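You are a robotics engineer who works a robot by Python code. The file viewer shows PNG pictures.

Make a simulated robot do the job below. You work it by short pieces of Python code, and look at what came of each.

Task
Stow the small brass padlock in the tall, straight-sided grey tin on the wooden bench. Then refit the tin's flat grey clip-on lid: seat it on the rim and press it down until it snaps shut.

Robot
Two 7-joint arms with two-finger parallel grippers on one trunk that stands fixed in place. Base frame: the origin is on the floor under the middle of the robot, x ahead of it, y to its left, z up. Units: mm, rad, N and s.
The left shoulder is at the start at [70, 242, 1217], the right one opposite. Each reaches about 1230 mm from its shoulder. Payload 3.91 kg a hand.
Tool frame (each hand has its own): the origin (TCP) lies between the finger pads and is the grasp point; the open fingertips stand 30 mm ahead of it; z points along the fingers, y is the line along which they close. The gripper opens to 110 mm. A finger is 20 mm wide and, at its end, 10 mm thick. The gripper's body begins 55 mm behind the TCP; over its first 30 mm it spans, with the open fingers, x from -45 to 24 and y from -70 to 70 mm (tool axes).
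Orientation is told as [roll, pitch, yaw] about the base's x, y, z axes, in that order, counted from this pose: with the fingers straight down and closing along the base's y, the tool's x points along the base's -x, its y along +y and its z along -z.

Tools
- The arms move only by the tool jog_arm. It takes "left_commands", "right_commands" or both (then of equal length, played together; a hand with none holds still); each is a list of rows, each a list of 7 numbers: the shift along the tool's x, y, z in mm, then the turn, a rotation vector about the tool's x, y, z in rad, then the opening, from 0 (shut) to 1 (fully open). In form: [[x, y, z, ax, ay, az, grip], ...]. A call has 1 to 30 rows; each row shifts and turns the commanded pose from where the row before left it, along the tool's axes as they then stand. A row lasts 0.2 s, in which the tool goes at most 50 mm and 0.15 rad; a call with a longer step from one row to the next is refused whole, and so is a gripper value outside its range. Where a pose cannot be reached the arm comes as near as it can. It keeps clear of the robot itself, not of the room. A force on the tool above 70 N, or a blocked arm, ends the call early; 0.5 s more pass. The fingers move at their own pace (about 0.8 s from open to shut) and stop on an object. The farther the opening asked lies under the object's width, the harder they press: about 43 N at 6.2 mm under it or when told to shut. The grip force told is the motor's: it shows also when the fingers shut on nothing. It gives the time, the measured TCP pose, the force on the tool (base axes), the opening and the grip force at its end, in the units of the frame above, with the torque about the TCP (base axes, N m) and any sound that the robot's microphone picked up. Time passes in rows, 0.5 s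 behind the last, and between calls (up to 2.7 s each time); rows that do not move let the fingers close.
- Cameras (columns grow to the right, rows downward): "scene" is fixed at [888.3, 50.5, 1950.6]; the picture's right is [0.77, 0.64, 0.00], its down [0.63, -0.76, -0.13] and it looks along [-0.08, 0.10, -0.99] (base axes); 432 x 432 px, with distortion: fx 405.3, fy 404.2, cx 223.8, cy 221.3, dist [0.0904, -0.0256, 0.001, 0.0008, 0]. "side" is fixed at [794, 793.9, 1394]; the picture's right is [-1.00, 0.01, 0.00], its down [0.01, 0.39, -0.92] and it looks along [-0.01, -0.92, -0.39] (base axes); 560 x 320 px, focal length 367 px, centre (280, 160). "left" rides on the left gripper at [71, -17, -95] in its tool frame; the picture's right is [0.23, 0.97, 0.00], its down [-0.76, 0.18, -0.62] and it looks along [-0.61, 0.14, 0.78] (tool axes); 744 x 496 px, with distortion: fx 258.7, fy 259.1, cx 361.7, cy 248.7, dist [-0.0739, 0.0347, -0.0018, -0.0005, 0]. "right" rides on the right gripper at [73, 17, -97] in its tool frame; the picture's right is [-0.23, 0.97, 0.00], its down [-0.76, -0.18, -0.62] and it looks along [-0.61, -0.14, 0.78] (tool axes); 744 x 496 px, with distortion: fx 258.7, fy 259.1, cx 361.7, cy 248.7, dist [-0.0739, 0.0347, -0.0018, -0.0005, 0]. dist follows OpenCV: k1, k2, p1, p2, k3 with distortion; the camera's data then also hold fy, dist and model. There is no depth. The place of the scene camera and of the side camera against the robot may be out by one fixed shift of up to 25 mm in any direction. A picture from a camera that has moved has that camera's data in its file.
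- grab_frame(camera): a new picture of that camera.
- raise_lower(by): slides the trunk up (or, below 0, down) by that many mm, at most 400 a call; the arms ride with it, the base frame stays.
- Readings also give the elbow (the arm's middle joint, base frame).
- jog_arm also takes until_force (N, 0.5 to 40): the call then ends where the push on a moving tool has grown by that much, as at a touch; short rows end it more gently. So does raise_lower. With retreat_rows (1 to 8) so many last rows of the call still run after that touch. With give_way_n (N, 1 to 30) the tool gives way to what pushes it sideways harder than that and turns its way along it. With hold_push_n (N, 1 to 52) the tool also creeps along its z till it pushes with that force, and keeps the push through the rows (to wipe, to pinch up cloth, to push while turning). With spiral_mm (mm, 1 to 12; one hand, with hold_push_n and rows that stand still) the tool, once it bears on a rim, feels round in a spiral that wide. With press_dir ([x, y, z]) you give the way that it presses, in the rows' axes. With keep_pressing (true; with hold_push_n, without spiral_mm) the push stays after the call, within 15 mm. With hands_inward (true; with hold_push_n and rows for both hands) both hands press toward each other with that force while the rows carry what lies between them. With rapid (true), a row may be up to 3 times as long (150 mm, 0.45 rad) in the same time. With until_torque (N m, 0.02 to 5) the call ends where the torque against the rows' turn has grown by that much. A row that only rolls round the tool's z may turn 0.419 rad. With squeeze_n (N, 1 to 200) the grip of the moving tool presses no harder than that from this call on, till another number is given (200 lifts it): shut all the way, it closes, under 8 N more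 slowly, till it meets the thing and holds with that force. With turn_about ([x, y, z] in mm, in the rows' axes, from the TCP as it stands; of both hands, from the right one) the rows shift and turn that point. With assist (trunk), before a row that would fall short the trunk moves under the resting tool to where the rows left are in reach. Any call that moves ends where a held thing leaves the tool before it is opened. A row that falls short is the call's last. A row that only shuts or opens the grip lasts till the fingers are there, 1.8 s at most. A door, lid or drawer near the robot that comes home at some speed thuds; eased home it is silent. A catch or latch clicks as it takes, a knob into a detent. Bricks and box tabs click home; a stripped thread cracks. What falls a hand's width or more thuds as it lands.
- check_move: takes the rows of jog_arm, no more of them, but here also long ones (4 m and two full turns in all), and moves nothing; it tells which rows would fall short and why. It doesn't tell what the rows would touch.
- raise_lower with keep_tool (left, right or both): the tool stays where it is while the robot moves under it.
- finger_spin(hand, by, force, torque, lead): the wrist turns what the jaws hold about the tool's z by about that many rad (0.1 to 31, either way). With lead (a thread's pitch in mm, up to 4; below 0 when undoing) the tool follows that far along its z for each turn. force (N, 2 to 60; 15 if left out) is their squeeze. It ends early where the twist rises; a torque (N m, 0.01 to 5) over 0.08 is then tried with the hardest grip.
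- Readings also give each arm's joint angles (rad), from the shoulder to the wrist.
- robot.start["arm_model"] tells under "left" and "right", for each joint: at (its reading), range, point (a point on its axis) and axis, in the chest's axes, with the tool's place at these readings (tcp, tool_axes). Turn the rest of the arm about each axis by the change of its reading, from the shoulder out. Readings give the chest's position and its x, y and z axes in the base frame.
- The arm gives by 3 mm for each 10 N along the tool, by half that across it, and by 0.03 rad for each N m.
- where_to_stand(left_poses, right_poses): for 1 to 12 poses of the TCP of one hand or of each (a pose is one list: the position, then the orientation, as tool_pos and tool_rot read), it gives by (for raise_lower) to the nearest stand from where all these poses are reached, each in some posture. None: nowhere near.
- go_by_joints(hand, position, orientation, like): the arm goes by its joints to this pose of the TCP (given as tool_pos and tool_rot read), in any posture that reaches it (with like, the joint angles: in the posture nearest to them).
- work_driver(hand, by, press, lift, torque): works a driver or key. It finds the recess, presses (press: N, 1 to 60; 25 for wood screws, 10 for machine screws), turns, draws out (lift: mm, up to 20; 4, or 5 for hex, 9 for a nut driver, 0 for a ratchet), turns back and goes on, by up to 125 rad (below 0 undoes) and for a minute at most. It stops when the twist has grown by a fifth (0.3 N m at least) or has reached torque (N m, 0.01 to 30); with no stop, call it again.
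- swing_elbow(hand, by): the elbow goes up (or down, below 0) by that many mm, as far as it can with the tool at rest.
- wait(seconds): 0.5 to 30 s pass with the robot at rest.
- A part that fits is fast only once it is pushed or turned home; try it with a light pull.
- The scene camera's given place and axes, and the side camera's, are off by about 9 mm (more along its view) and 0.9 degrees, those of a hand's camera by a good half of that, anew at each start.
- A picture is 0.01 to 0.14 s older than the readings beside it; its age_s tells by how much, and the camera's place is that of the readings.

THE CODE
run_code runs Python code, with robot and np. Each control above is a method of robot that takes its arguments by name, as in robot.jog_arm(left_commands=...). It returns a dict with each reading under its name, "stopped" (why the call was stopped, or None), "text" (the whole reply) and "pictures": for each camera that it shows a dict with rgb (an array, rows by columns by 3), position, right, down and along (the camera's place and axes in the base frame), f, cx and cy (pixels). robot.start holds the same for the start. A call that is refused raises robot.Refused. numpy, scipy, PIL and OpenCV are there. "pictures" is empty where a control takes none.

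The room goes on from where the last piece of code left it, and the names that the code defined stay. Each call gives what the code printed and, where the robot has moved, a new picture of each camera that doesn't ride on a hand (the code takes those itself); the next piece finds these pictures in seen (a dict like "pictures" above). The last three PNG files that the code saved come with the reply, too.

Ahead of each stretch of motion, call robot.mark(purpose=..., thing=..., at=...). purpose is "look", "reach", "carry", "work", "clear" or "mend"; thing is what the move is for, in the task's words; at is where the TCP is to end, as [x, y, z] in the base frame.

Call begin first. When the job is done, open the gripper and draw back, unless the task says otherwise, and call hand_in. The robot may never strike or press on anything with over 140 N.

Request:
begin()

```text
The code runs in /workdir/runs/start0.
t: 0.0
left_tool_pos: [570.8, 291.9, 1301.0]
left_tool_rot: [0.0, 0.003, 0.0]
left_contact_force: [0.1, 0.4, 0.3]
left_torque: [0.03, 0.03, -0.03]
left_grip_width: 109.8
left_finger_force: 0.1
left_joint angles: [-0.23, 2.344, 0.524, 2.14, 2.307, -1.325, 0.777]
left_elbow: [191.8, 614.1, 1586.9]
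right_tool_pos: [586.4, -260.0, 1248.8]
right_tool_rot: [0.0, -0.001, 0.0]
right_contact_force: [1.3, -0.8, 0.2]
right_torque: [0.03, -0.05, 0.0]
right_grip_width: 109.8
right_finger_force: 0.0
right_joint angles: [1.525, 0.976, -1.012, 2.164, 1.854, -2.011, 1.244]
right_elbow: [401.1, -674.1, 1225.1]
trunk travel left (down, up): [-662.0, 278.0]
chest position: [8.9, 0.0, 1217.4]
chest axes: [[1.0, 0.0, -0.0072], [0.0, 1.0, 0.0002], [0.0072, -0.0002, 1.0]]
at 0 s; pictures: scene, side
```

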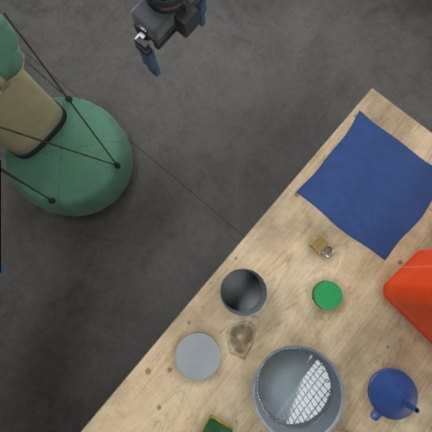

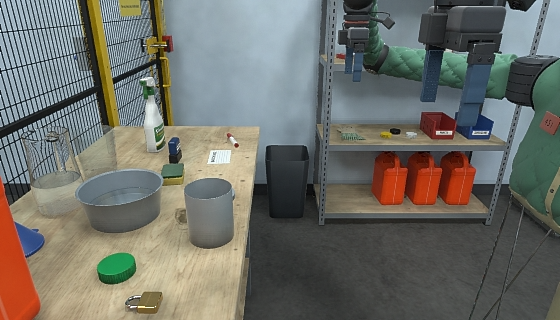

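```python
from PIL import Image
import cv2, json
S=robot.start
print({k:(v if k not in('pictures','text') else None) for k,v in S.items()})
for k,p in S['pictures'].items():
    print(k,{a:b for a,b in p.items() if a!='rgb'})
def save(p,name,box=None,scale=3):
    im=Image.fromarray(np.asarray(p['rgb']).astype(np.uint8))
    if box: im=im.crop(box)
    im=im.resize((int(im.width*scale),int(im.height*scale)),Image.LANCZOS)
    im.save(name)
save(S['pictures']['scene'],'scene.png',(150,200,382,432),4.5)
save(S['pictures']['side'],'side.png',(60,130,300,320),5)
r=robot.grab_frame(camera='left'); print(r['text'])
pl=r['pictures']['left']
r=robot.grab_frame(camera='right'); pr=r['pictures']['right']
Image.fromarray(np.vstack([pl['rgb'],pr['rgb']])).save('hands.png')
print({a:b for a,b in pl.items() if a!='rgb'})
```

```text
{'stopped': None, 'text': None, 't': 0.0, 'left_tool_pos': [570.8, 291.9, 1301.0], 'left_tool_rot': [0.0, 0.003, 0.0], 'left_contact_force': [0.1, 0.4, 0.3], 'left_torque': [0.03, 0.03, -0.03], 'left_grip_width': 109.8, 'left_finger_force': 0.1, 'left_joint angles': [-0.23, 2.344, 0.524, 2.14, 2.307, -1.325, 0.777], 'left_elbow': [191.8, 614.1, 1586.9], 'right_tool_pos': [586.4, -260.0, 1248.8], 'right_tool_rot': [0.0, -0.001, 0.0], 'right_contact_force': [1.3, -0.8, 0.2], 'right_torque': [0.03, -0.05, 0.0], 'right_grip_width': 109.8, 'right_finger_force': 0.0, 'right_joint angles': [1.525, 0.976, -1.012, 2.164, 1.854, -2.011, 1.244], 'right_elbow': [401.1, -674.1, 1225.1], 'trunk travel left (down, up)': [-662.0, 278.0], 'chest position': [8.9, 0.0, 1217.4], 'chest axes': [[1.0, 0.0, -0.0072], [0.0, 1.0, 0.0002], [0.0072, -0.0002, 1.0]], 'pictures': None, 'arm_model': {'left': {'at': [-0.22986, 2.3445, 0.52412, 2.13908, 2.30663, -1.32488, 0.77632], 'range':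 [[-1.15192, 2.96706], [-0.40143, 2.56563], [-2.56563, 2.56563], [0.03491, 2.51327], [-2.86234, 2.86234], [-2.00713, 2.00713], [-3.00197, 3.00197]], 'point': [[61.2, 156.1, 1.1], [61.2, 242.7, 1.1], [86.2, 358.8, 111.7], [178.9, 616.7, 375.5], [313.3, 523.5, 362.6], [549.3, 292.7, 283.3], [550.0, 292.7, 228.3]], 'axis': [[0.0, -1.0, 0.0002], [0.9753, 0.0, -0.2208], [-0.1543, -0.7155, -0.6814], [0.3513, 0.6049, -0.7147], [-0.6952, 0.6798, 0.2336], [-0.7006, -0.7135, -0.0091], [-0.0135, 0.0006, 0.9999]], 'slides': [False, False, False, False, False, False, False], 'tcp': [551.8, 292.6, 93.4], 'tool_axes': [[-0.9999, 0.0, -0.0135], [0.0, 1.0, -0.0006], [0.0135, -0.0006, -0.9999]]}, 'right': {'at': [1.52594, 0.97512, -1.01212, 2.16473, 1.85319, -2.0101, 1.24459], 'range': [[-1.15192, 2.96706], [-0.40143, 2.56563], [-2.56563, 2.56563], [0.03491, 2.51327], [-2.86234, 2.86234], [-2.00713, 2.00713], [-3.00197, 3.00197]], 'point': [[61.2, -155.6, 1.2], [61.2, -242.3, 1.2], [152.2, -376.6, -2.2], [391.2, -672.3, 8.6], [468.8, -550.9, 86.9], [565.2, -259.7, 232.4], [566.0, -259.8, 177.4]], 'axis': [[0.0, -1.0, 0.0002], [-0.0376, -0.0002, -0.9993], [0.5606, -0.8278, -0.0209], [-0.4066, -0.2972, 0.8639], [0.2841, 0.8576, 0.4288], [0.9472, -0.3203, 0.0131], [0.0136, -0.0006, -0.9999]], 'slides': [False, False, False, False, False, False, False], 'tcp': [567.8, -259.9, 42.5], 'tool_axes': [[-0.9999, -0.0002, -0.0136], [-0.0002, 1.0, -0.0006], [0.0136, -0.0006, -0.9999]]}}}
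scene {'position': array([ 888.3,   50.5, 1950.6]), 'right': array([0.77  , 0.6381, 0.    ]), 'down': array([ 0.6329, -0.7638, -0.1267]), 'along': array([-0.0809,  0.0976, -0.9919]), 'f': 405.3, 'cx': 223.8, 'cy': 221.3, 'fy': 404.2, 'dist': array([ 0.0904, -0.0256,  0.001 ,  0.0008,  0.    ]), 'model': 'radial', 'age_s': 0.115}
right {'position': array([ 514.1, -243.7, 1345.2]), 'right': array([ 0.2273,  0.9738, -0.0011]), 'down': array([ 0.7629, -0.1774,  0.6218]), 'along': array([ 0.6053, -0.1422, -0.7833]), 'f': 258.7, 'cx': 361.7, 'cy': 248.7, 'fy': 259.1, 'dist': array([-0.0739,  0.0347, -0.0018, -0.0005,  0.    ]), 'model': 'radial', 'age_s': 0.116}
left {'position': array([ 500.6,  276.3, 1395.7]), 'right': array([-2.293e-01,  9.734e-01, -8.000e-04]), 'down': array([0.7614, 0.1799, 0.6229]), 'along': array([ 0.6064,  0.1422, -0.7823]), 'f': 258.7, 'cx': 361.7, 'cy': 248.7, 'fy': 259.1, 'dist': array([-0.0739,  0.0347, -0.0018, -0.0005,  0.    ]), 'model': 'radial', 'age_s': 0.108}
side {'position': array([ 794. ,  793.9, 1394. ]), 'right': array([-0.9999,  0.0128,  0.    ]), 'down': array([ 0.005 ,  0.3888, -0.9213]), 'along': array([-0.0118, -0.9212, -0.3888]), 'f': 367.0, 'cx': 280.0, 'cy': 160.0, 'age_s': 0.091}
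taken
{'position': array([ 500.6,  276.3, 1395.7]), 'right': array([-2.293e-01,  9.734e-01, -8.000e-04]), 'down': array([0.7614, 0.1799, 0.6229]), 'along': array([ 0.6064,  0.1422, -0.7823]), 'f': 258.7, 'cx': 361.7, 'cy': 248.7, 'fy': 259.1, 'dist': array([-0.0739,  0.0347, -0.0018, -0.0005,  0.    ]), 'model': 'radial', 'age_s': 0.108}
at 0 s; pictures: scene.png, side.png, hands.png
```

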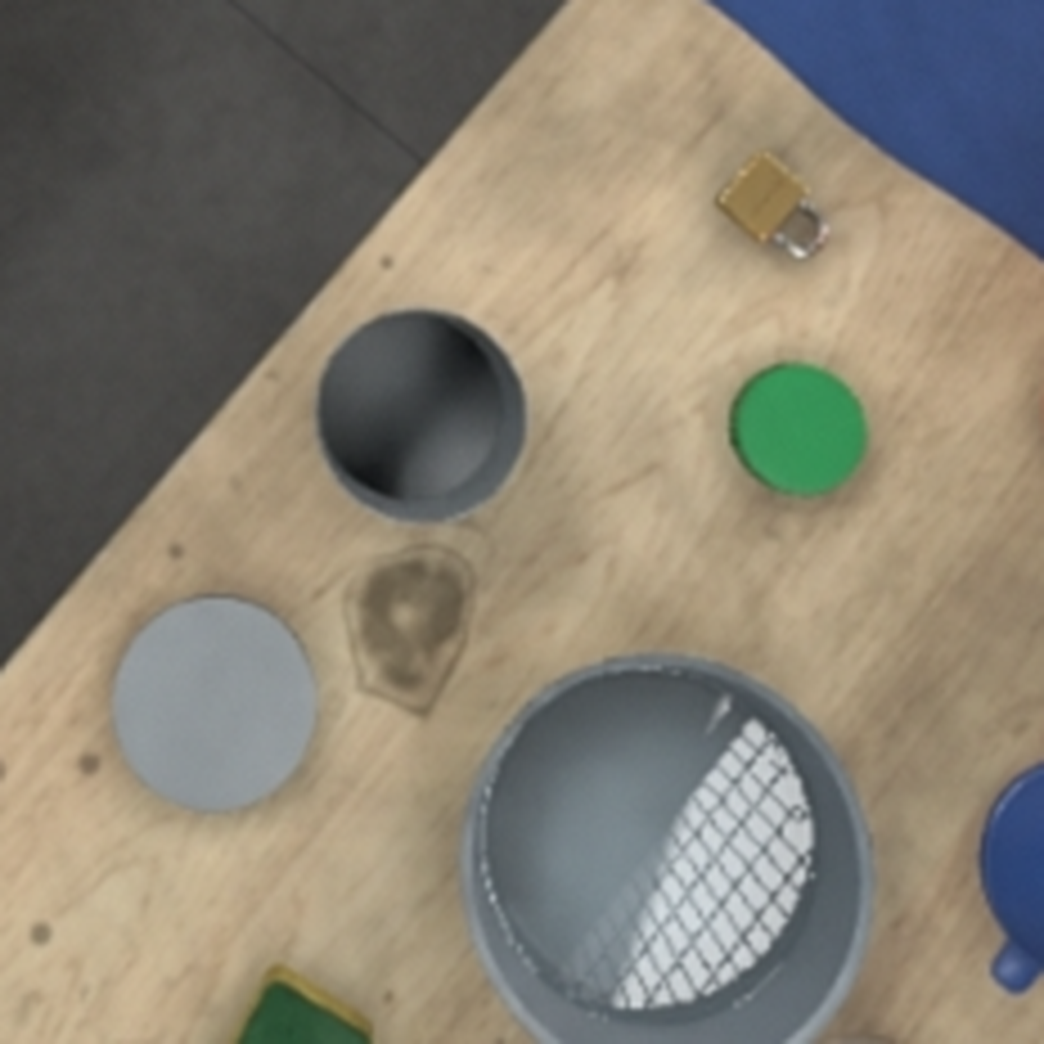

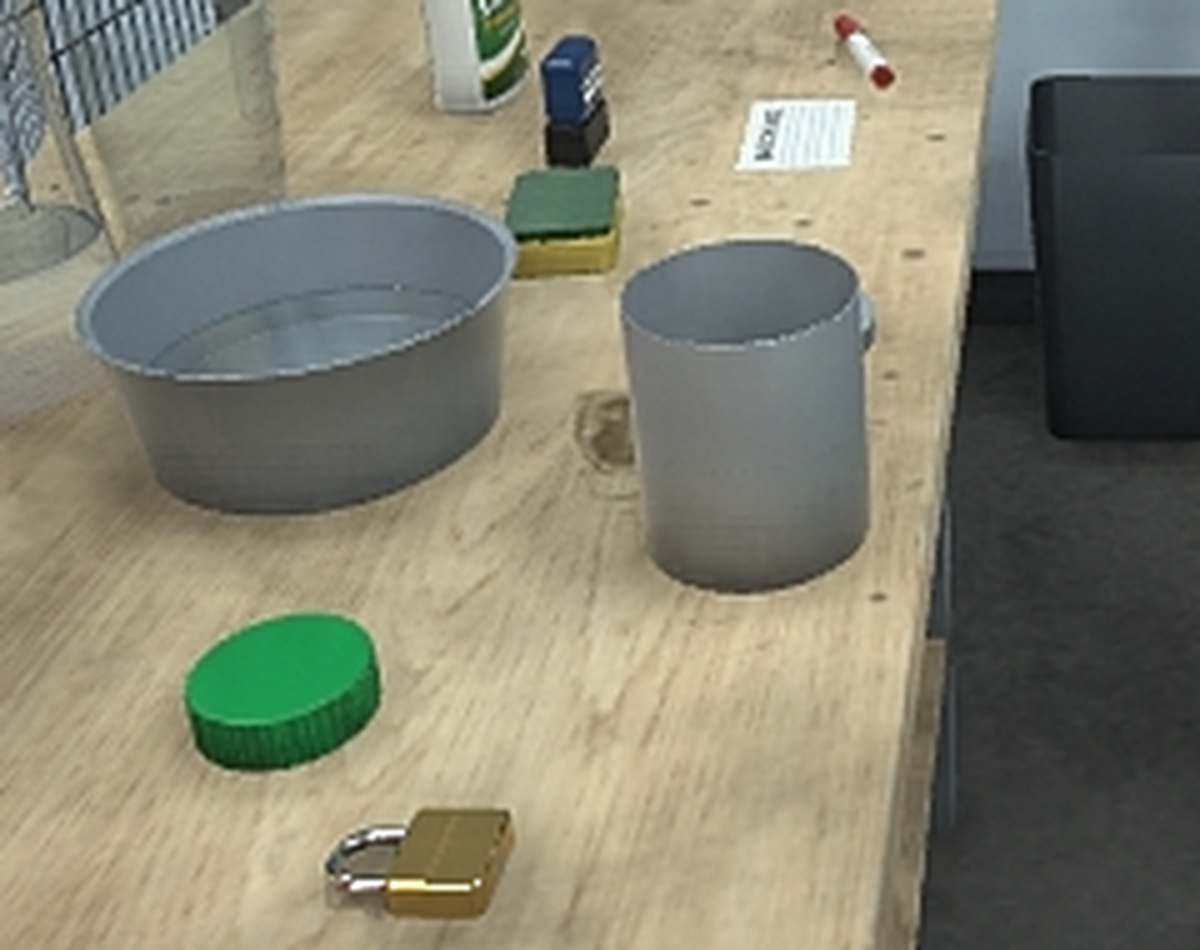

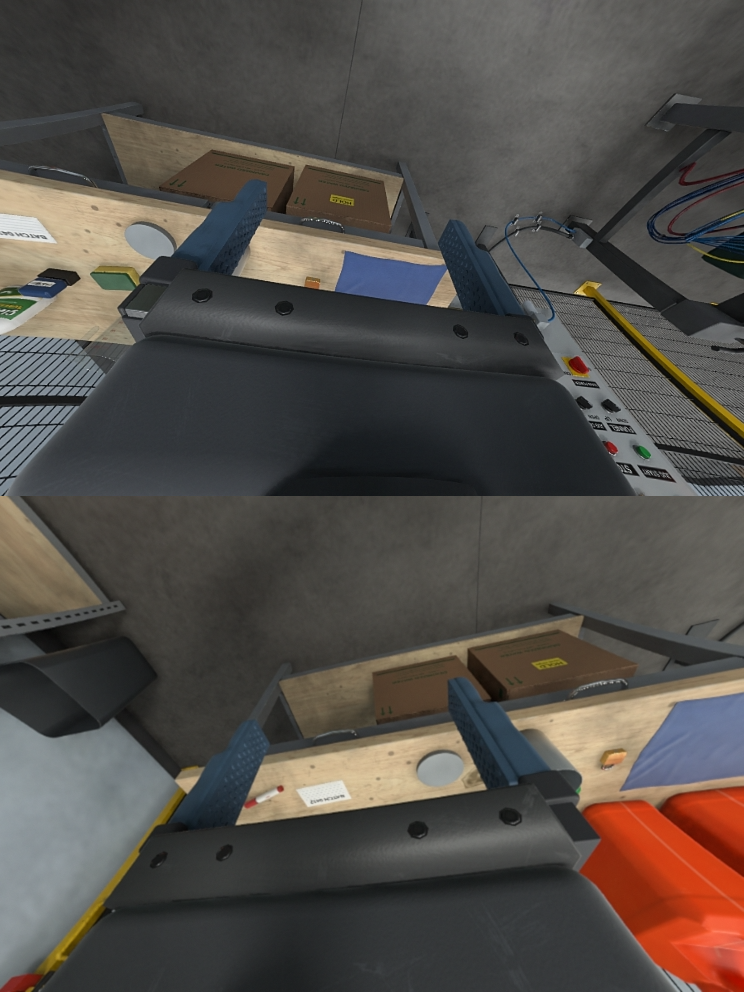

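```python
from scipy.spatial.transform import Rotation as Rot
from scipy.optimize import least_squares
def KD(p):
    K=np.array([[p['f'],0,p['cx']],[0,p.get('fy',p['f']),p['cy']],[0,0,1.]])
    return K,np.array(p.get('dist',np.zeros(5)),float)
def CR(p):
    M=np.array([p['right'],p['down'],p['along']],float)
    U,s,V=np.linalg.svd(M); return U@V
def ray(p,u,v):
    K,D=KD(p)
    xy=cv2.undistortPointsIter(np.array([[[u,v]]],float),K,D,None,None,(3,100,1e-9))[0,0]
    d=CR(p).T@np.array([xy[0],xy[1],1]); return np.array(p['position'],float),d/np.linalg.norm(d)
def proj(p,X):
    X=np.atleast_2d(X).astype(float); K,D=KD(p)
    Y=(X-p['position'])@CR(p).T
    return cv2.projectPoints(Y,np.zeros(3),np.zeros(3),K,D)[0][:,0]
def onz(p,u,v,z):
    o,d=ray(p,u,v); return o+d*(z-o[2])/d[2]
def tri(obs):
    A=np.zeros((3,3));b=np.zeros(3)
    for p,u,v in obs:
        o,d=ray(p,u,v);M=np.eye(3)-np.outer(d,d);A+=M;b+=M@o
    X=np.linalg.solve(A,b)
    return X,[np.round(proj(p,X)[0]-[u,v],1) for p,u,v in obs]
sc=S['pictures']['scene'];sd=S['pictures']['side']
def c_sc(x,y): return (150+x/4.5-.5,200+y/4.5-.5)
def c_sd(x,y): return (60+x/5-.5,130+y/5-.5)
print('lock',tri([(sc,*c_sc(763,197)),(sd,*c_sd(451,845))]))
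print('green',tri([(sc,*c_sc(801,429)),(sd,*c_sd(281,670))]))
print('tin rim',tri([(sc,*c_sc(422,415)),(sd,*c_sd(741,293))]))
print('basin rim',tri([(sc,*c_sc(667,868)),(sd,*c_sd(298,286))]))
save(pl,'l.png',(100,190,360,320),4)
save(pr,'r.png',(400,210,660,340),4)
```

```text
lock (array([1028.19029398,  267.16788578,  895.98610904]), [array([-0.3, -0.1]), array([-0.5,  0. ])])
green (array([1124.13458917,  176.14263992,  903.73177381]), [array([0.1, 0.1]), array([ 0.2, -0. ])])
tin rim (array([ 949.2995295 ,   46.32375534, 1009.86410291]), [array([-0., -0.]), array([-0.1,  0. ])])
basin rim (array([1191.77184015,  -48.26927669,  966.55352719]), [array([0.9, 0.4]), array([1. , 0.1])])
at 0 s; pictures: l.png, r.png
```

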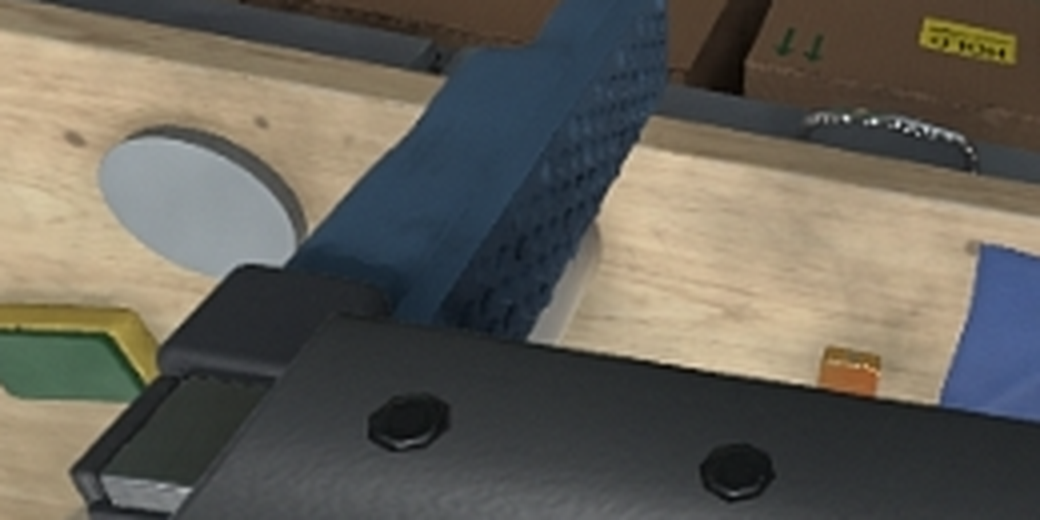

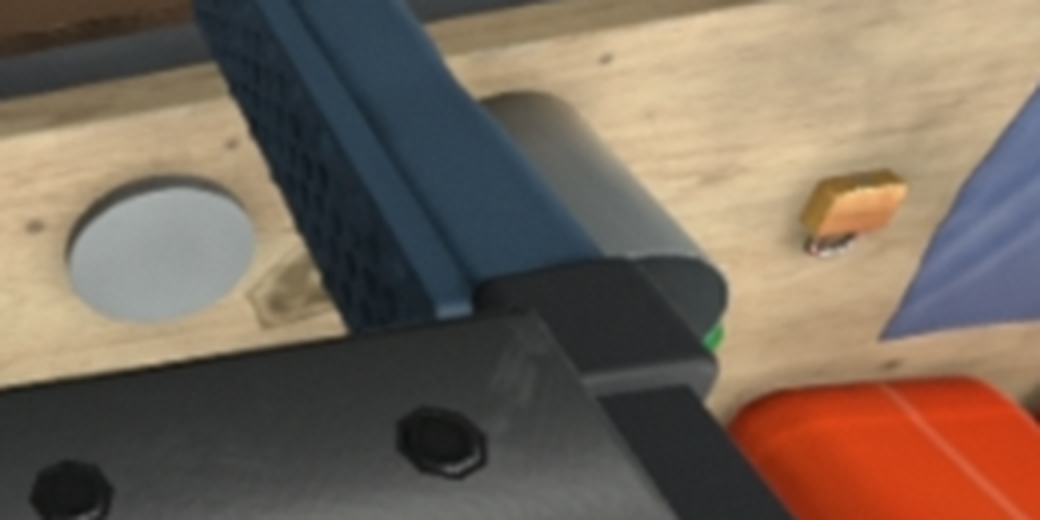

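```python
def c_l(x,y): return (100+x/4-.5,190+y/4-.5)
def c_r(x,y): return (400+x/4-.5,210+y/4-.5)
A=[(sc,*c_sc(89,763)),(sd,*c_sd(913,254)),(pl,*c_l(73,138)),(pr,*c_r(35,226))]
B=[(sc,*c_sc(176,551)),(sd,*c_sd(891,375)),(pl,*c_l(261,122)),(pr,*c_r(232,144))]
C=[(sc,*c_sc(386,262)),(sd,*c_sd(878,597)),(pr,*c_r(605,59))]
np.set_printoptions(precision=2,suppress=True)
for n,o in zip('ABC',(A,B,C)):
    print(n,tri(o[:2]),tri(o), tri(o[2:]) if len(o)>3 else '')
print('lid',tri([(sc,*c_sc(215,704)),(pl,*c_l(199,209)),(pr,*c_r(162,254))]),tri([(pl,*c_l(199,209)),(pr,*c_r(162,254))]))
for z in (885,895):
    a=onz(sc,*c_sc(113,704),z);b=onz(sc,*c_sc(317,704),z);c=onz(sc,*c_sc(215,597),z);d=onz(sc,*c_sc(215,812),z)
    print(z,(a+b+c+d)/4,np.linalg.norm(a-b),np.linalg.norm(c-d))
z=1010
a=onz(sc,*c_sc(317,415),z);b=onz(sc,*c_sc(528,415),z);c=onz(sc,*c_sc(422,308),z);d=onz(sc,*c_sc(422,523),z)
print(z,(a+b+c+d)/4,np.linalg.norm(a-b),np.linalg.norm(c-d))
for q in [(763,151),(716,201),(763,243),(811,192),(820,250)]: print(onz(sc,*c_sc(*q),896))
```

```text
A (array([ 915.49, -216.96,  900.16]), [array([-6.1, -4.5]), array([-6.1,  0.2])]) (array([ 924.51, -217.04,  904.19]), [array([-3.6, -1.6]), array([-9.1, -1. ]), array([-7.5, -7.3]), array([ 5.8, -2.4])]) (array([ 959.93, -230.06,  877.8 ]), [array([ 0.5, -1.8]), array([0.3, 1.9])])
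B (array([ 899.2 , -102.26,  881.79]), [array([0.4, 0.3]), array([ 0.5, -0. ])]) (array([ 905.24, -105.48,  886.79]), [array([1.2, 3.1]), array([-1.7, -2.2]), array([-0.4, -4.6]), array([ 3.7, -1.8])]) (array([ 919.81, -111.12,  879.65]), [array([ 0.4, -1.5]), array([0.3, 1.6])])
C (array([886.76, 100.53, 881.96]), [array([0.2, 0.1]), array([ 0.3, -0. ])]) (array([890.87,  95.78, 881.72]), [array([0.3, 2.6]), array([-1.3, -1.2]), array([ 3.1, -4. ])]) 
lid (array([ 973.44, -151.41,  902.35]), [array([1. , 2.9]), array([-1.7, -3.3]), array([3.4, 0.3])]) (array([ 988.04, -156.76,  891.46]), [array([ 0.5, -1.7]), array([0.3, 1.8])])
885 [ 968.34 -150.85  885.  ] 114.0332478372063 114.4215093986372
895 [ 967.59 -148.96  895.  ] 112.96311600690218 113.34773397259895
1010 [ 949.37   46.54 1010.  ] 106.8762527927472 107.11714626353809
[1012.62  288.47  896.  ]
[1009.79  248.41  896.  ]
[1045.2   246.46  896.  ]
[1048.2   287.18  896.  ]
[1072.44  264.    896.  ]
at 0 s; pictures: none, as the robot has not moved
```

```python
def avg(cam,n=6):
    ps=[robot.grab_frame(camera=cam)['pictures'][cam] for i in range(n)]
    p=dict(ps[-1]); p['rgb']=np.mean([q['rgb'].astype(float) for q in ps],0); return p
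sc0=avg('scene');sd0=avg('side');pl0=avg('left');pr0=avg('right')
save(sc0,'scene.png',(165,255,285,395),8)
save(sd0,'side.png',(170,165,260,260),11)
save(pr0,'r.png',(405,240,485,300),12)
```

```text
at 0 s; pictures: scene.png, side.png, r.png
```

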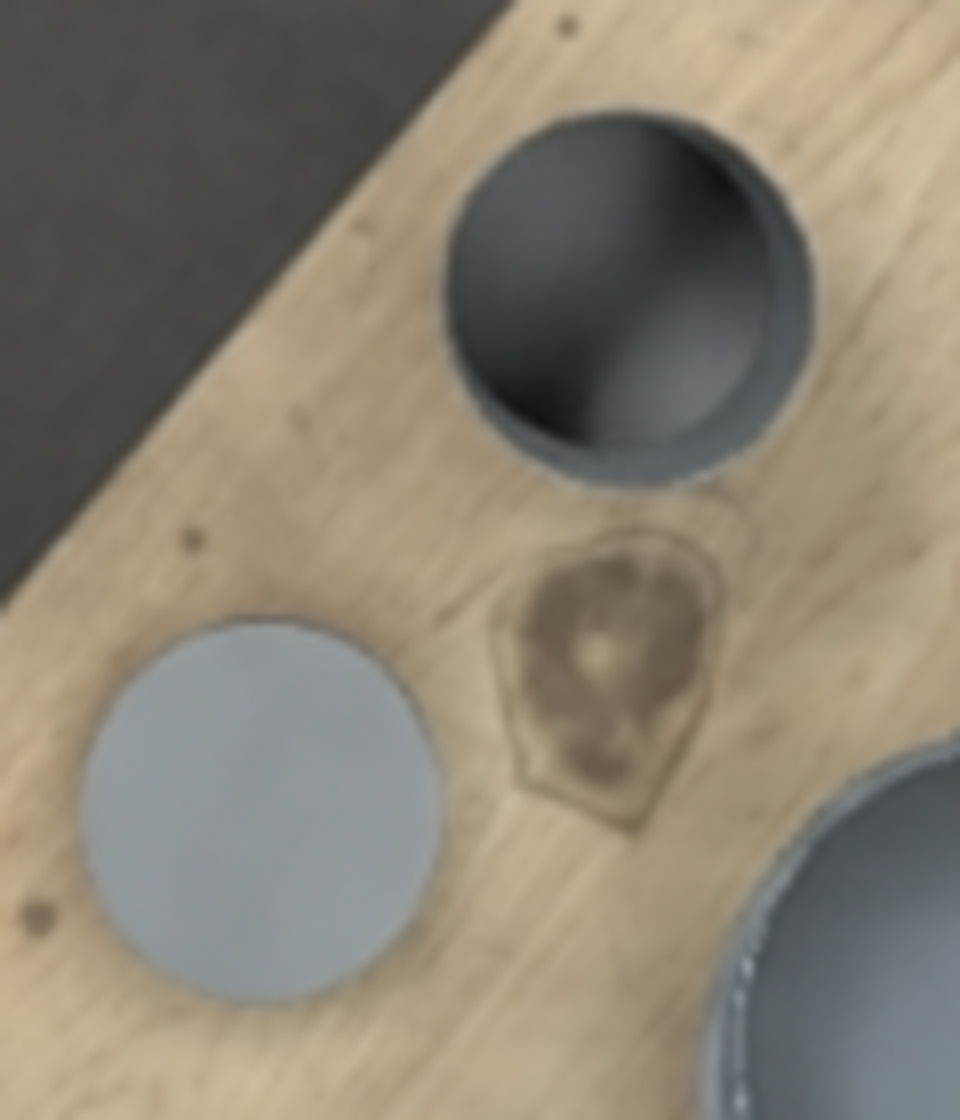

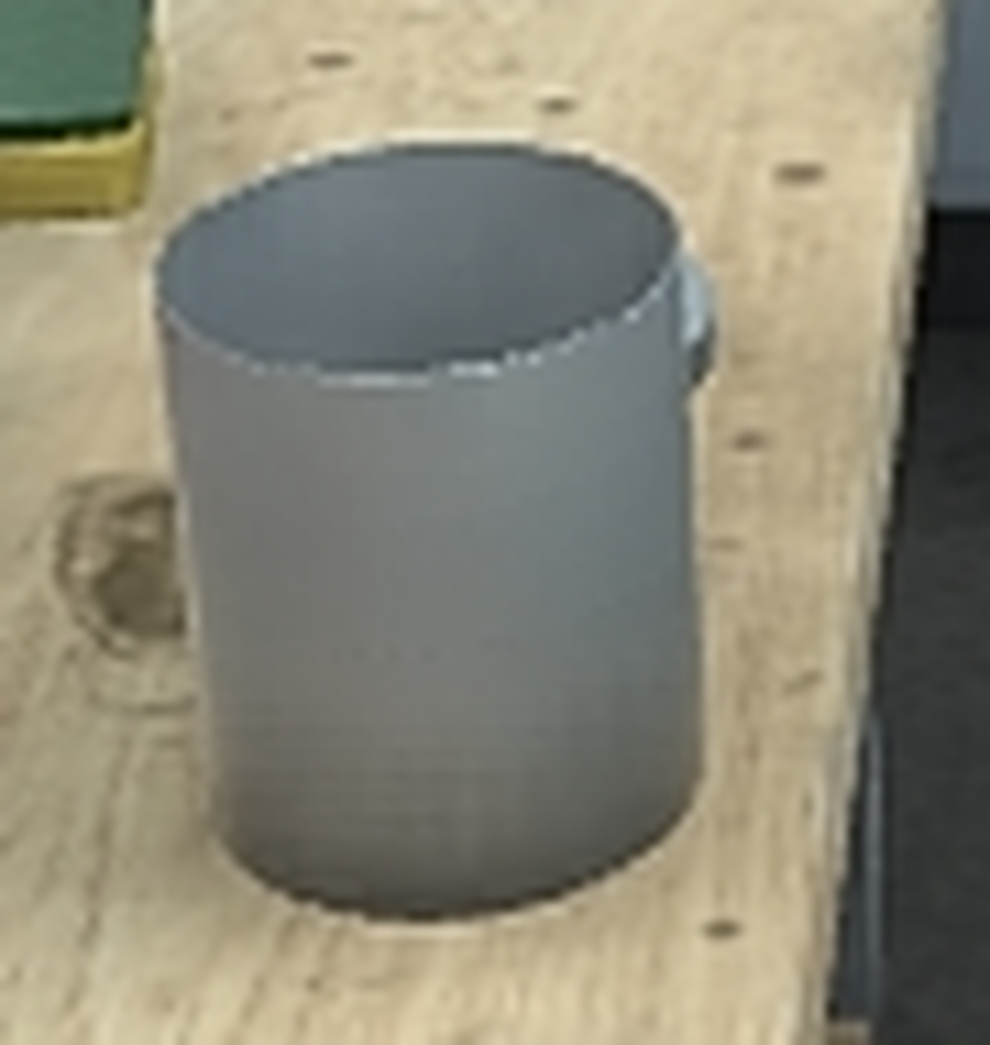

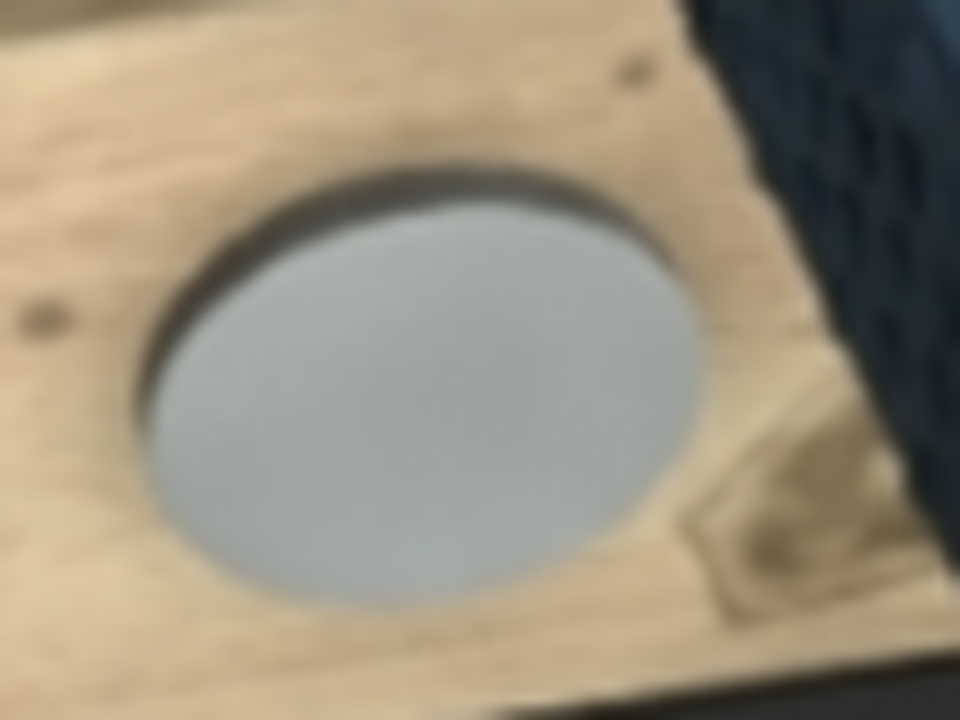

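```python
def ortho(p,z,x0,x1,y0,y1,res=1.):
    xs=np.arange(x0,x1,res);ys=np.arange(y0,y1,res)
    X,Y=np.meshgrid(xs,ys,indexing='ij')  # rows = x, cols = y
    P=np.stack([X.ravel(),Y.ravel(),np.full(X.size,z)],1)
    uv=proj(p,P).reshape(X.shape+(2,)).astype(np.float32)
    dep=((P-p['position'])@CR(p)[2]).reshape(X.shape)
    uv[dep<=0]=-10
    return cv2.remap(np.asarray(p['rgb']).astype(np.float32),uv[...,0],uv[...,1],cv2.INTER_CUBIC).clip(0,255)
ims=[ortho(p,881,820,1150,-600,500) for p in (sc0,sd0,pl0,pr0)]
Image.fromarray(np.vstack(ims).astype(np.uint8)).save('o.png')
```

```text
at 0 s; pictures: o.png
```

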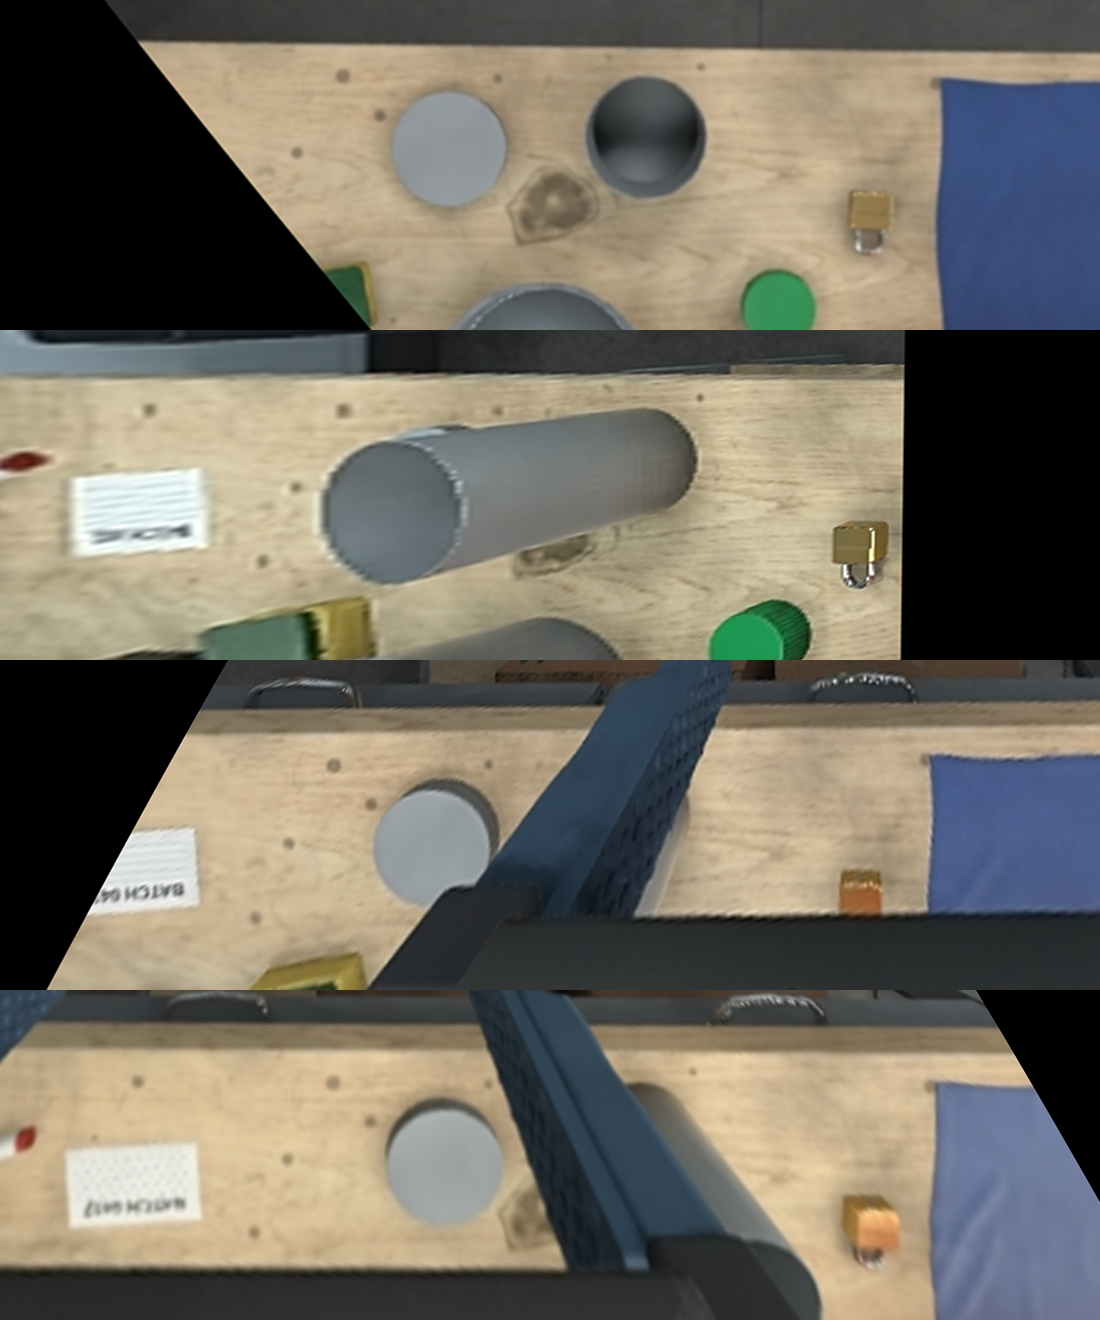

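```python
R0=np.diag([-1.,1,-1])
def Rof(rpy): return Rot.from_euler('xyz',rpy).as_matrix()@R0
def rpyof(R): return Rot.from_matrix(R@R0.T).as_euler('xyz')
for p,n in ((sc0,'scene'),(sd0,'side'),(pl0,'left'),(pr0,'right')): p['cam']=n
def spot(p,x,y,z=881,rad=10):
    for it in range(3):
        o=ortho(p,z,x-rad,x+rad+.01,y-rad,y+rad+.01,.5).mean(2)
        n=o.shape[0];g=np.arange(n)*.5-rad;GX,GY=np.meshgrid(g,g[:o.shape[1]],indexing='ij');rr=np.hypot(GX,GY)
        bg=np.median(o[(rr>rad*.75)&(rr<rad)]);w=(bg-o)*(rr<rad*.9);w=np.clip(w-.4*w.max(),0,None)
        x+=(w*GX).sum()/w.sum();y+=(w*GY).sum()/w.sum()
    return proj(p,[x,y,z])[0]
cams=[sc0,sd0,pl0,pr0]
raw={'S1':[(149,410),(138,1082)],'S2':[(343,76),(343,410),(334,765),(333,1083)],'S3':[(380,115),(371,804),(370,1121)],
'S4':[(297,152),(296,487),(289,844),(287,1159)],'S5':[(262,561),(255,918),(254,1232)],'S6':[(497,78),(498,410),(488,764),(488,1084)],'S7':[(700,67),(700,398),(693,1071)]}
OBS=[]
for k,l in raw.items():
    for c,r_ in l:
        p=cams[r_//330]; uv=spot(p,820+r_%330,c-600,rad=7 if k in('S6','S7') else 11); OBS.append((k,p,uv))
for c,r_ in [(941,78),(930,755),(937,1082)]:
    p=cams[r_//330];OBS.append(('cloth',p,proj(p,[820+r_%330,c-600,881])[0]))
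CAL={n:np.zeros(6) for n in('scene','side','left','right')}
def fix(p,cal=None):
    c=(cal or CAL)[p['cam']];M=CR(p);q=dict(p)
    q['position']=p['position']+M.T@c[:3]
    M2=(M.T@Rot.from_rotvec(c[3:]).as_matrix()).T
    q['right'],q['down'],q['along']=M2;return q
def BA(extra=None,e0=[]):
    global CAL,LM,ZB
    names=sorted({o[0] for o in OBS});cn=list(CAL)
    init={k:np.mean([onz(fix(p),*uv,881)[:2] for kk,p,uv in OBS if kk==k],0) for k in names}
    x0=np.concatenate([np.concatenate([CAL[n] for n in cn]),np.zeros(3),[881],np.concatenate([init[k] for k in names]),e0])
    def un(x):
        return {n:x[6*i:6*i+6] for i,n in enumerate(cn)},x[24:27],x[27],{k:np.r_[x[28+2*i:30+2*i],x[27]] for i,k in enumerate(names)},x[28+2*len(names):]
    def res(x):
        cal,sh,zb,lm,e=un(x);r=[]
        cache={}
        for k,p,uv in OBS:
            if id(p) not in cache: cache[id(p)]=fix(p,cal)
            r+=list((proj(cache[id(p)],lm[k])[0]-uv)/(1.0 if k=='cloth' else .3))
        for n,p in(('scene',sc0),('side',sd0)):
            r+=list((cal[n][:3]-CR(p)@sh)/[4,4,7])+list(cal[n][3:]/.009)
        for n in('left','right'): r+=list(cal[n][:3]/3)+list(cal[n][3:]/.005)
        r+=list(sh/12)
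        if extra: r+=list(extra(cal,zb,e))
        return np.array(r)
    s=least_squares(res,x0,x_scale='jac',loss='soft_l1',f_scale=2)
    CAL,sh,ZB,LM,e=un(s.x);sd_=np.sqrt(np.diag(np.linalg.inv(s.jac.T@s.jac)))
    print('cost',s.cost,len(s.fun),'shift',sh,'zb',ZB,sd_[27],'lm sd',sd_[28:30])
    for n in cn: print(n,CAL[n][:3],np.degrees(CAL[n][3:]))
    return s,e,sd_[28+2*len(names):]
s,_,_=BA();print(LM)
print('lock',tri([(fix(sc0),*c_sc(763,197)),(fix(sd0),*c_sd(451,845))]))
print('tin rim',tri([(fix(sc0),*c_sc(422,415)),(fix(sd0),*c_sd(741,293))]))
print('lid',tri([(fix(sc0),*c_sc(215,704)),(fix(pl0),*c_l(199,209)),(fix(pr0),*c_r(162,254))]))
for q in [(763,151),(716,201),(763,243),(811,192),(820,250)]: print(onz(fix(sc0),*c_sc(*q),ZB+15))
print(robot.where_to_stand(left_poses=[[1040,260,912,0,0,0],[960,40,1080,0,0,0],[960,40,960,0,0,0]],right_poses=[[955,-157,912,0,0,0],[935,40,1080,0,0,0],[960,40,1035,0,0,0]])['text'])
```

```text
cost 6.2128396602029 79 shift [13.18 -9.77  0.9 ] zb 882.2940498296471 4.812274742736115 lm sd [4.83 5.2 ]
scene [ 3.93 16.28 -2.03] [-0.15 -0.04 -0.64]
side [-14.25  -5.22   9.59] [ 0.04 -0.06 -0.21]
left [ 0.99 -1.45 -2.72] [ 0.18 -0.28  0.38]
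right [0.69 0.86 2.24] [-0.25 -0.14 -0.24]
{'S1': array([ 915.3 , -464.19,  882.29]), 'S2': array([ 915.39, -268.88,  882.29]), 'S3': array([ 954.09, -231.39,  882.29]), 'S4': array([ 992.2 , -314.11,  882.29]), 'S5': array([1066.27, -347.54,  882.29]), 'S6': array([ 915.77, -114.2 ,  882.29]), 'S7': array([901.79,  88.4 , 882.29]), 'cloth': array([910.07, 328.71, 882.29])}
lock (array([1041.64,  256.72,  897.14]), [array([-0.2, -0.1]), array([-0.3,  0. ])])
tin rim (array([ 964.46,   35.31, 1010.98]), [array([-0.2, -0.1]), array([-0.2,  0. ])])
lid (array([ 984.45, -160.3 ,  893.32]), [array([-0.4, -0.5]), array([0.7, 0.2]), array([-0.5,  0.5])])
[1025.59  277.69  897.29]
[1023.22  237.67  897.29]
[1058.61  236.14  897.29]
[1061.14  276.81  897.29]
[1085.62  253.96  897.29]
by: 0.0
at 0 s; pictures: scene, side
```

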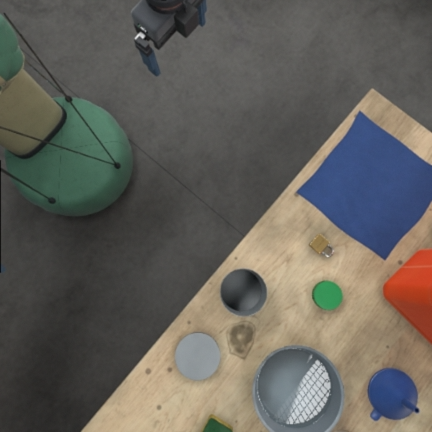

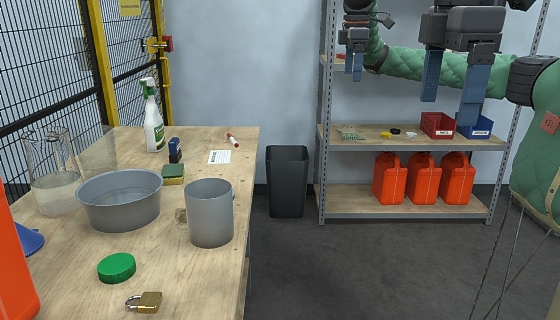

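```python
ST=dict(S)
def pose(h): return np.array(ST[h+'_tool_pos'],float),Rof(ST[h+'_tool_rot'])
def rows_path(p0,Ra,pts,Rs,gs):
    rows=[];p=p0;R=Ra
    for q,Q,g in zip(pts,Rs,gs):
        rows.append([float(v) for v in np.r_[R.T@(q-p),Rot.from_matrix(R.T@Q).as_rotvec(),g]]);p=q;R=Q
    return rows
def ease(n):
    if n<=2: return np.arange(1,n+1)/n
    v=np.minimum(1,np.minimum(np.arange(n)+1,n-np.arange(n))/3.);return np.cumsum(v)/v.sum()
def line(h,p1,rpy,g,step=40,astep=.12,start=None,via=None):
    p0,Ra=start or pose(h);p1=np.array(p1,float);Rb=Rof(rpy);w=Rot.from_matrix(Ra.T@Rb).as_rotvec()
    ctrl=np.array([p0]+list(via or [])+[p1],float);t=np.linspace(0,1,400)
    from math import comb
    m=len(ctrl)-1;cur=sum(comb(m,i)*((1-t)**(m-i)*t**i)[:,None]*ctrl[i] for i in range(m+1))
    L=np.r_[0,np.cumsum(np.linalg.norm(np.diff(cur,axis=0),axis=1))]
    n=1
    while True:
        s=ease(n);d=np.diff(np.r_[0,s]).max()
        if d*L[-1]<=step and d*np.linalg.norm(w)<=astep:break
        n+=1
    pts=[np.array([np.interp(a*L[-1],L,cur[:,k]) for k in range(3)]) for a in s]
    return rows_path(p0,Ra,pts,[Ra@Rot.from_rotvec(w*a).as_matrix() for a in s],[g]*n)
def show(r,h):
    print('t',r.get('t'),'stopped',r['stopped'],*[f"{k}={r.get(h+'_'+k)}" for k in('tool_pos','tool_rot','contact_force','torque','grip_width','finger_force')])
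    print({k:v for k,v in r.items() if k not in S})
def jog(h,rows,**kw):
    r=robot.jog_arm(**{h+'_commands':rows},**kw);ST.update(r);show(r,h);return r
def snap(cam,n=4):
    p=avg(cam,n);p['cam']=cam
    if cam in('left','right'): p['pose']=pose(cam);p['gw']=ST[cam+'_grip_width']
    return p
rows=line('left',[1042,257,985],[0,0,-.05],.62,step=45,via=[[1000,260,1150]])
print(len(rows),robot.check_move(left_commands=rows+[[0,0,70,0,0,0,.62]])['text'])
```

```text
16 left hand would fall short: row 11, 12, 13, 14, 15, 16, 17 (row 11: joint 1, 2 at its end (1 is at the shoulder); short by 6.0 mm and 0.0 rad; another posture of the arm reaches the last pose; with assist the robot looks for a place from which the rows are in reach)
at 0 s; pictures: scene, side
```

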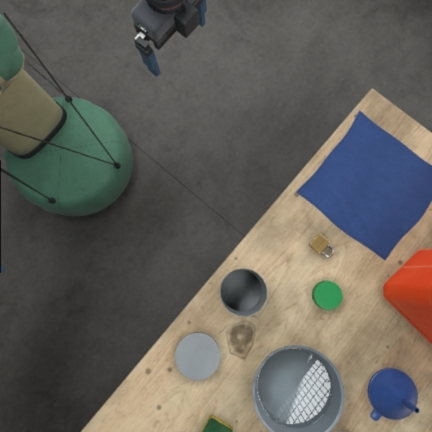

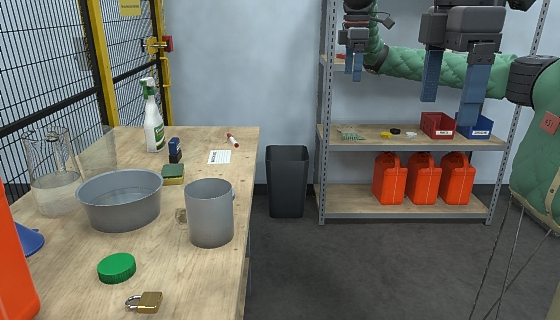

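```python
AM=S['arm_model']
def fk(h,q,full=False):
    m=AM[h];R=np.eye(3);t=np.zeros(3);pts=[]
    for i in range(7):
        a=np.array(m['axis'][i]);a/=np.linalg.norm(a);p=np.array(m['point'][i])
        pts.append(R@p+t)
        Ri=Rot.from_rotvec(a*(q[i]-m['at'][i])).as_matrix()
        t=t+R@(p-Ri@p);R=R@Ri
    Cc=np.array(ST['chest axes']).T;c=np.array(ST['chest position'])
    P=Cc@(R@np.array(m['tcp'])+t)+c;RR=Cc@R@np.array(m['tool_axes']).T
    if full: return P,RR,[Cc@p+c for p in pts]
    return P,RR
for h in('left','right'):
    P,RR,pts=fk(h,ST[h+'_joint angles'],True);print(P,rpyof(RR),pts[3])
def ik(h,P,rpy,q0,w=.3,marg=.1):
    rg=np.array(AM[h]['range']);Rt=Rof(rpy);q0=np.array(q0)
    def f(q):
        p,R=fk(h,q);return np.r_[(p-P),300*Rot.from_matrix(R.T@Rt).as_rotvec(),w*(q-q0)]
    s=least_squares(f,np.clip(q0,rg[:,0]+marg+1e-3,rg[:,1]-marg-1e-3),bounds=(rg[:,0]+marg,rg[:,1]-marg));return s.x,np.linalg.norm(s.fun[:6])
rng=np.random.default_rng(0)
for h,P in(('left',[1042,257,985]),):
    rg=np.array(AM[h]['range']);sol=[];qs=np.array(ST[h+'_joint angles'])
    for i in range(50):
        q,e=ik(h,P,[0,0,-.05],qs if i==0 else rng.uniform(rg[:,0],rg[:,1]))
        if e<1: sol.append((np.linalg.norm(q-qs),q))
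    for d,q in sorted(sol,key=lambda a:a[0])[:20]: print(round(d,2),q,fk(h,q,True)[2][3])
for via in (None,[[900,260,1000]],[[600,280,1000]]):
    rows=line('left',[1042,257,985],[0,0,-.05],.62,step=45,via=via)
    print(len(rows),robot.check_move(left_commands=rows+[[0,0,70,0,0,0,.62]])['text'])
rows=line('right',[1042,257,1100],[0,0,-.05],.62,step=45)
print(len(rows),robot.check_move(right_commands=rows+[[0,0,185,0,0,0,.62]])['text'])
rows=line('right',[960,-160,1000],[0,0,0],1,step=45)
print(len(rows),robot.check_move(right_commands=rows+[[0,0,85,0,0,0,.62],[0,0,-170,0,0,0,.62],[20,195,0,0,0,0,.62],[0,0,50,0,0,0,.62]])['text'])
```

```text
[ 560.95  292.53 1306.44] [-0.   -0.01  0.  ] [ 190.51  616.82 1591.53]
[ 577.1  -260.6  1255.41] [-0. -0. -0.] [ 399.79 -672.59 1222.76]
3.47 [ 1.25  0.34 -0.85  0.88  0.93 -1.81  0.3 ] [ 570.94  396.67 1078.95]
3.48 [ 1.23  0.32 -0.77  0.88  0.86 -1.83  0.28] [ 570.59  387.23 1068.01]
3.48 [ 1.23  0.32 -0.77  0.88  0.86 -1.84  0.28] [ 570.58  386.79 1067.53]
3.55 [ 1.17  0.24 -0.53  0.88  0.62 -1.91  0.19] [ 569.8   352.39 1038.73]
3.55 [ 1.17  0.24 -0.53  0.88  0.62 -1.91  0.19] [ 569.8   352.39 1038.72]
3.55 [ 1.17  0.24 -0.53  0.88  0.62 -1.91  0.19] [ 569.81  352.39 1038.73]
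3.58 [ 1.46  0.43 -1.4   0.88  1.42 -1.6   0.39] [ 574.3   435.39 1167.5 ]
3.77 [ 1.59  0.43 -1.73  0.88  1.68 -1.47  0.39] [ 576.75  435.56 1222.64]
3.83 [ 1.62  0.43 -1.81  0.88  1.75 -1.43  0.39] [ 577.39  433.07 1236.19]
4.02 [ 1.72  0.39 -2.05  0.88  1.95 -1.34  0.36] [ 579.34  419.55 1275.62]
4.39 [ 1.85  0.29 -2.45  0.88  2.34 -1.2   0.26] [ 582.58  376.19 1334.11]
4.95 [ 1.24 -0.3   0.82  0.88  2.24  1.82  2.72] [ 574.89  108.02 1073.32]
4.95 [ 1.24 -0.3   0.82  0.88  2.24  1.82  2.72] [ 574.89  108.02 1073.32]
4.95 [ 1.24 -0.3   0.82  0.88  2.24  1.82  2.72] [ 574.89  108.02 1073.32]
4.95 [ 1.24 -0.3   0.82  0.88  2.24  1.82  2.72] [ 574.89  108.02 1073.32]
5.31 [ 1.81 -0.3   2.32  0.88  0.93  1.24  2.71] [ 585.74  108.04 1317.56]
5.31 [ 1.81 -0.3   2.32  0.88  0.93  1.24  2.71] [ 585.74  108.04 1317.57]
5.38 [ 1.85 -0.26  2.45  0.88  0.8   1.19  2.75] [ 586.27  125.42 1335.25]
5.39 [ 1.85 -0.26  2.47  0.88  0.79  1.19  2.76] [ 586.31  127.08 1336.72]
5.39 [ 1.85 -0.26  2.47  0.88  0.79  1.19  2.76] [ 586.31  127.08 1336.72]
15 left hand would fall short: row 11, 12, 13, 14, 15, 16 (row 11: joint 1, 2 at its end (1 is at the shoulder); short by 9.0 mm and 0.0 rad; another posture of the arm reaches the last pose; with assist the robot looks for a place from which the rows are in reach)
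15 left hand would fall short: row 11, 12, 13, 14, 15, 16 (row 11: joint 1, 2 at its end (1 is at the shoulder); short by 5.0 mm and 0.0 rad; another posture of the arm reaches the last pose; with assist the robot looks for a place from which the rows are in reach)
16 left hand would fall short: row 12, 13, 14, 15, 16, 17 (row 12: joint 1, 2 at its end (1 is at the shoulder); short by 9.0 mm and 0.0 rad; another posture of the arm reaches the last pose; with assist the robot looks for a place from which the rows are in reach)
18 right hand would fall short: row 16, 17, 18, 19 (row 16: the arm is stretched; short by 14.0 mm and 0.0 rad; no clear posture reaches the last pose from here; with assist the robot looks for a place from which the rows are in reach)
13 every row is in reach
at 0 s; pictures: scene, side
```

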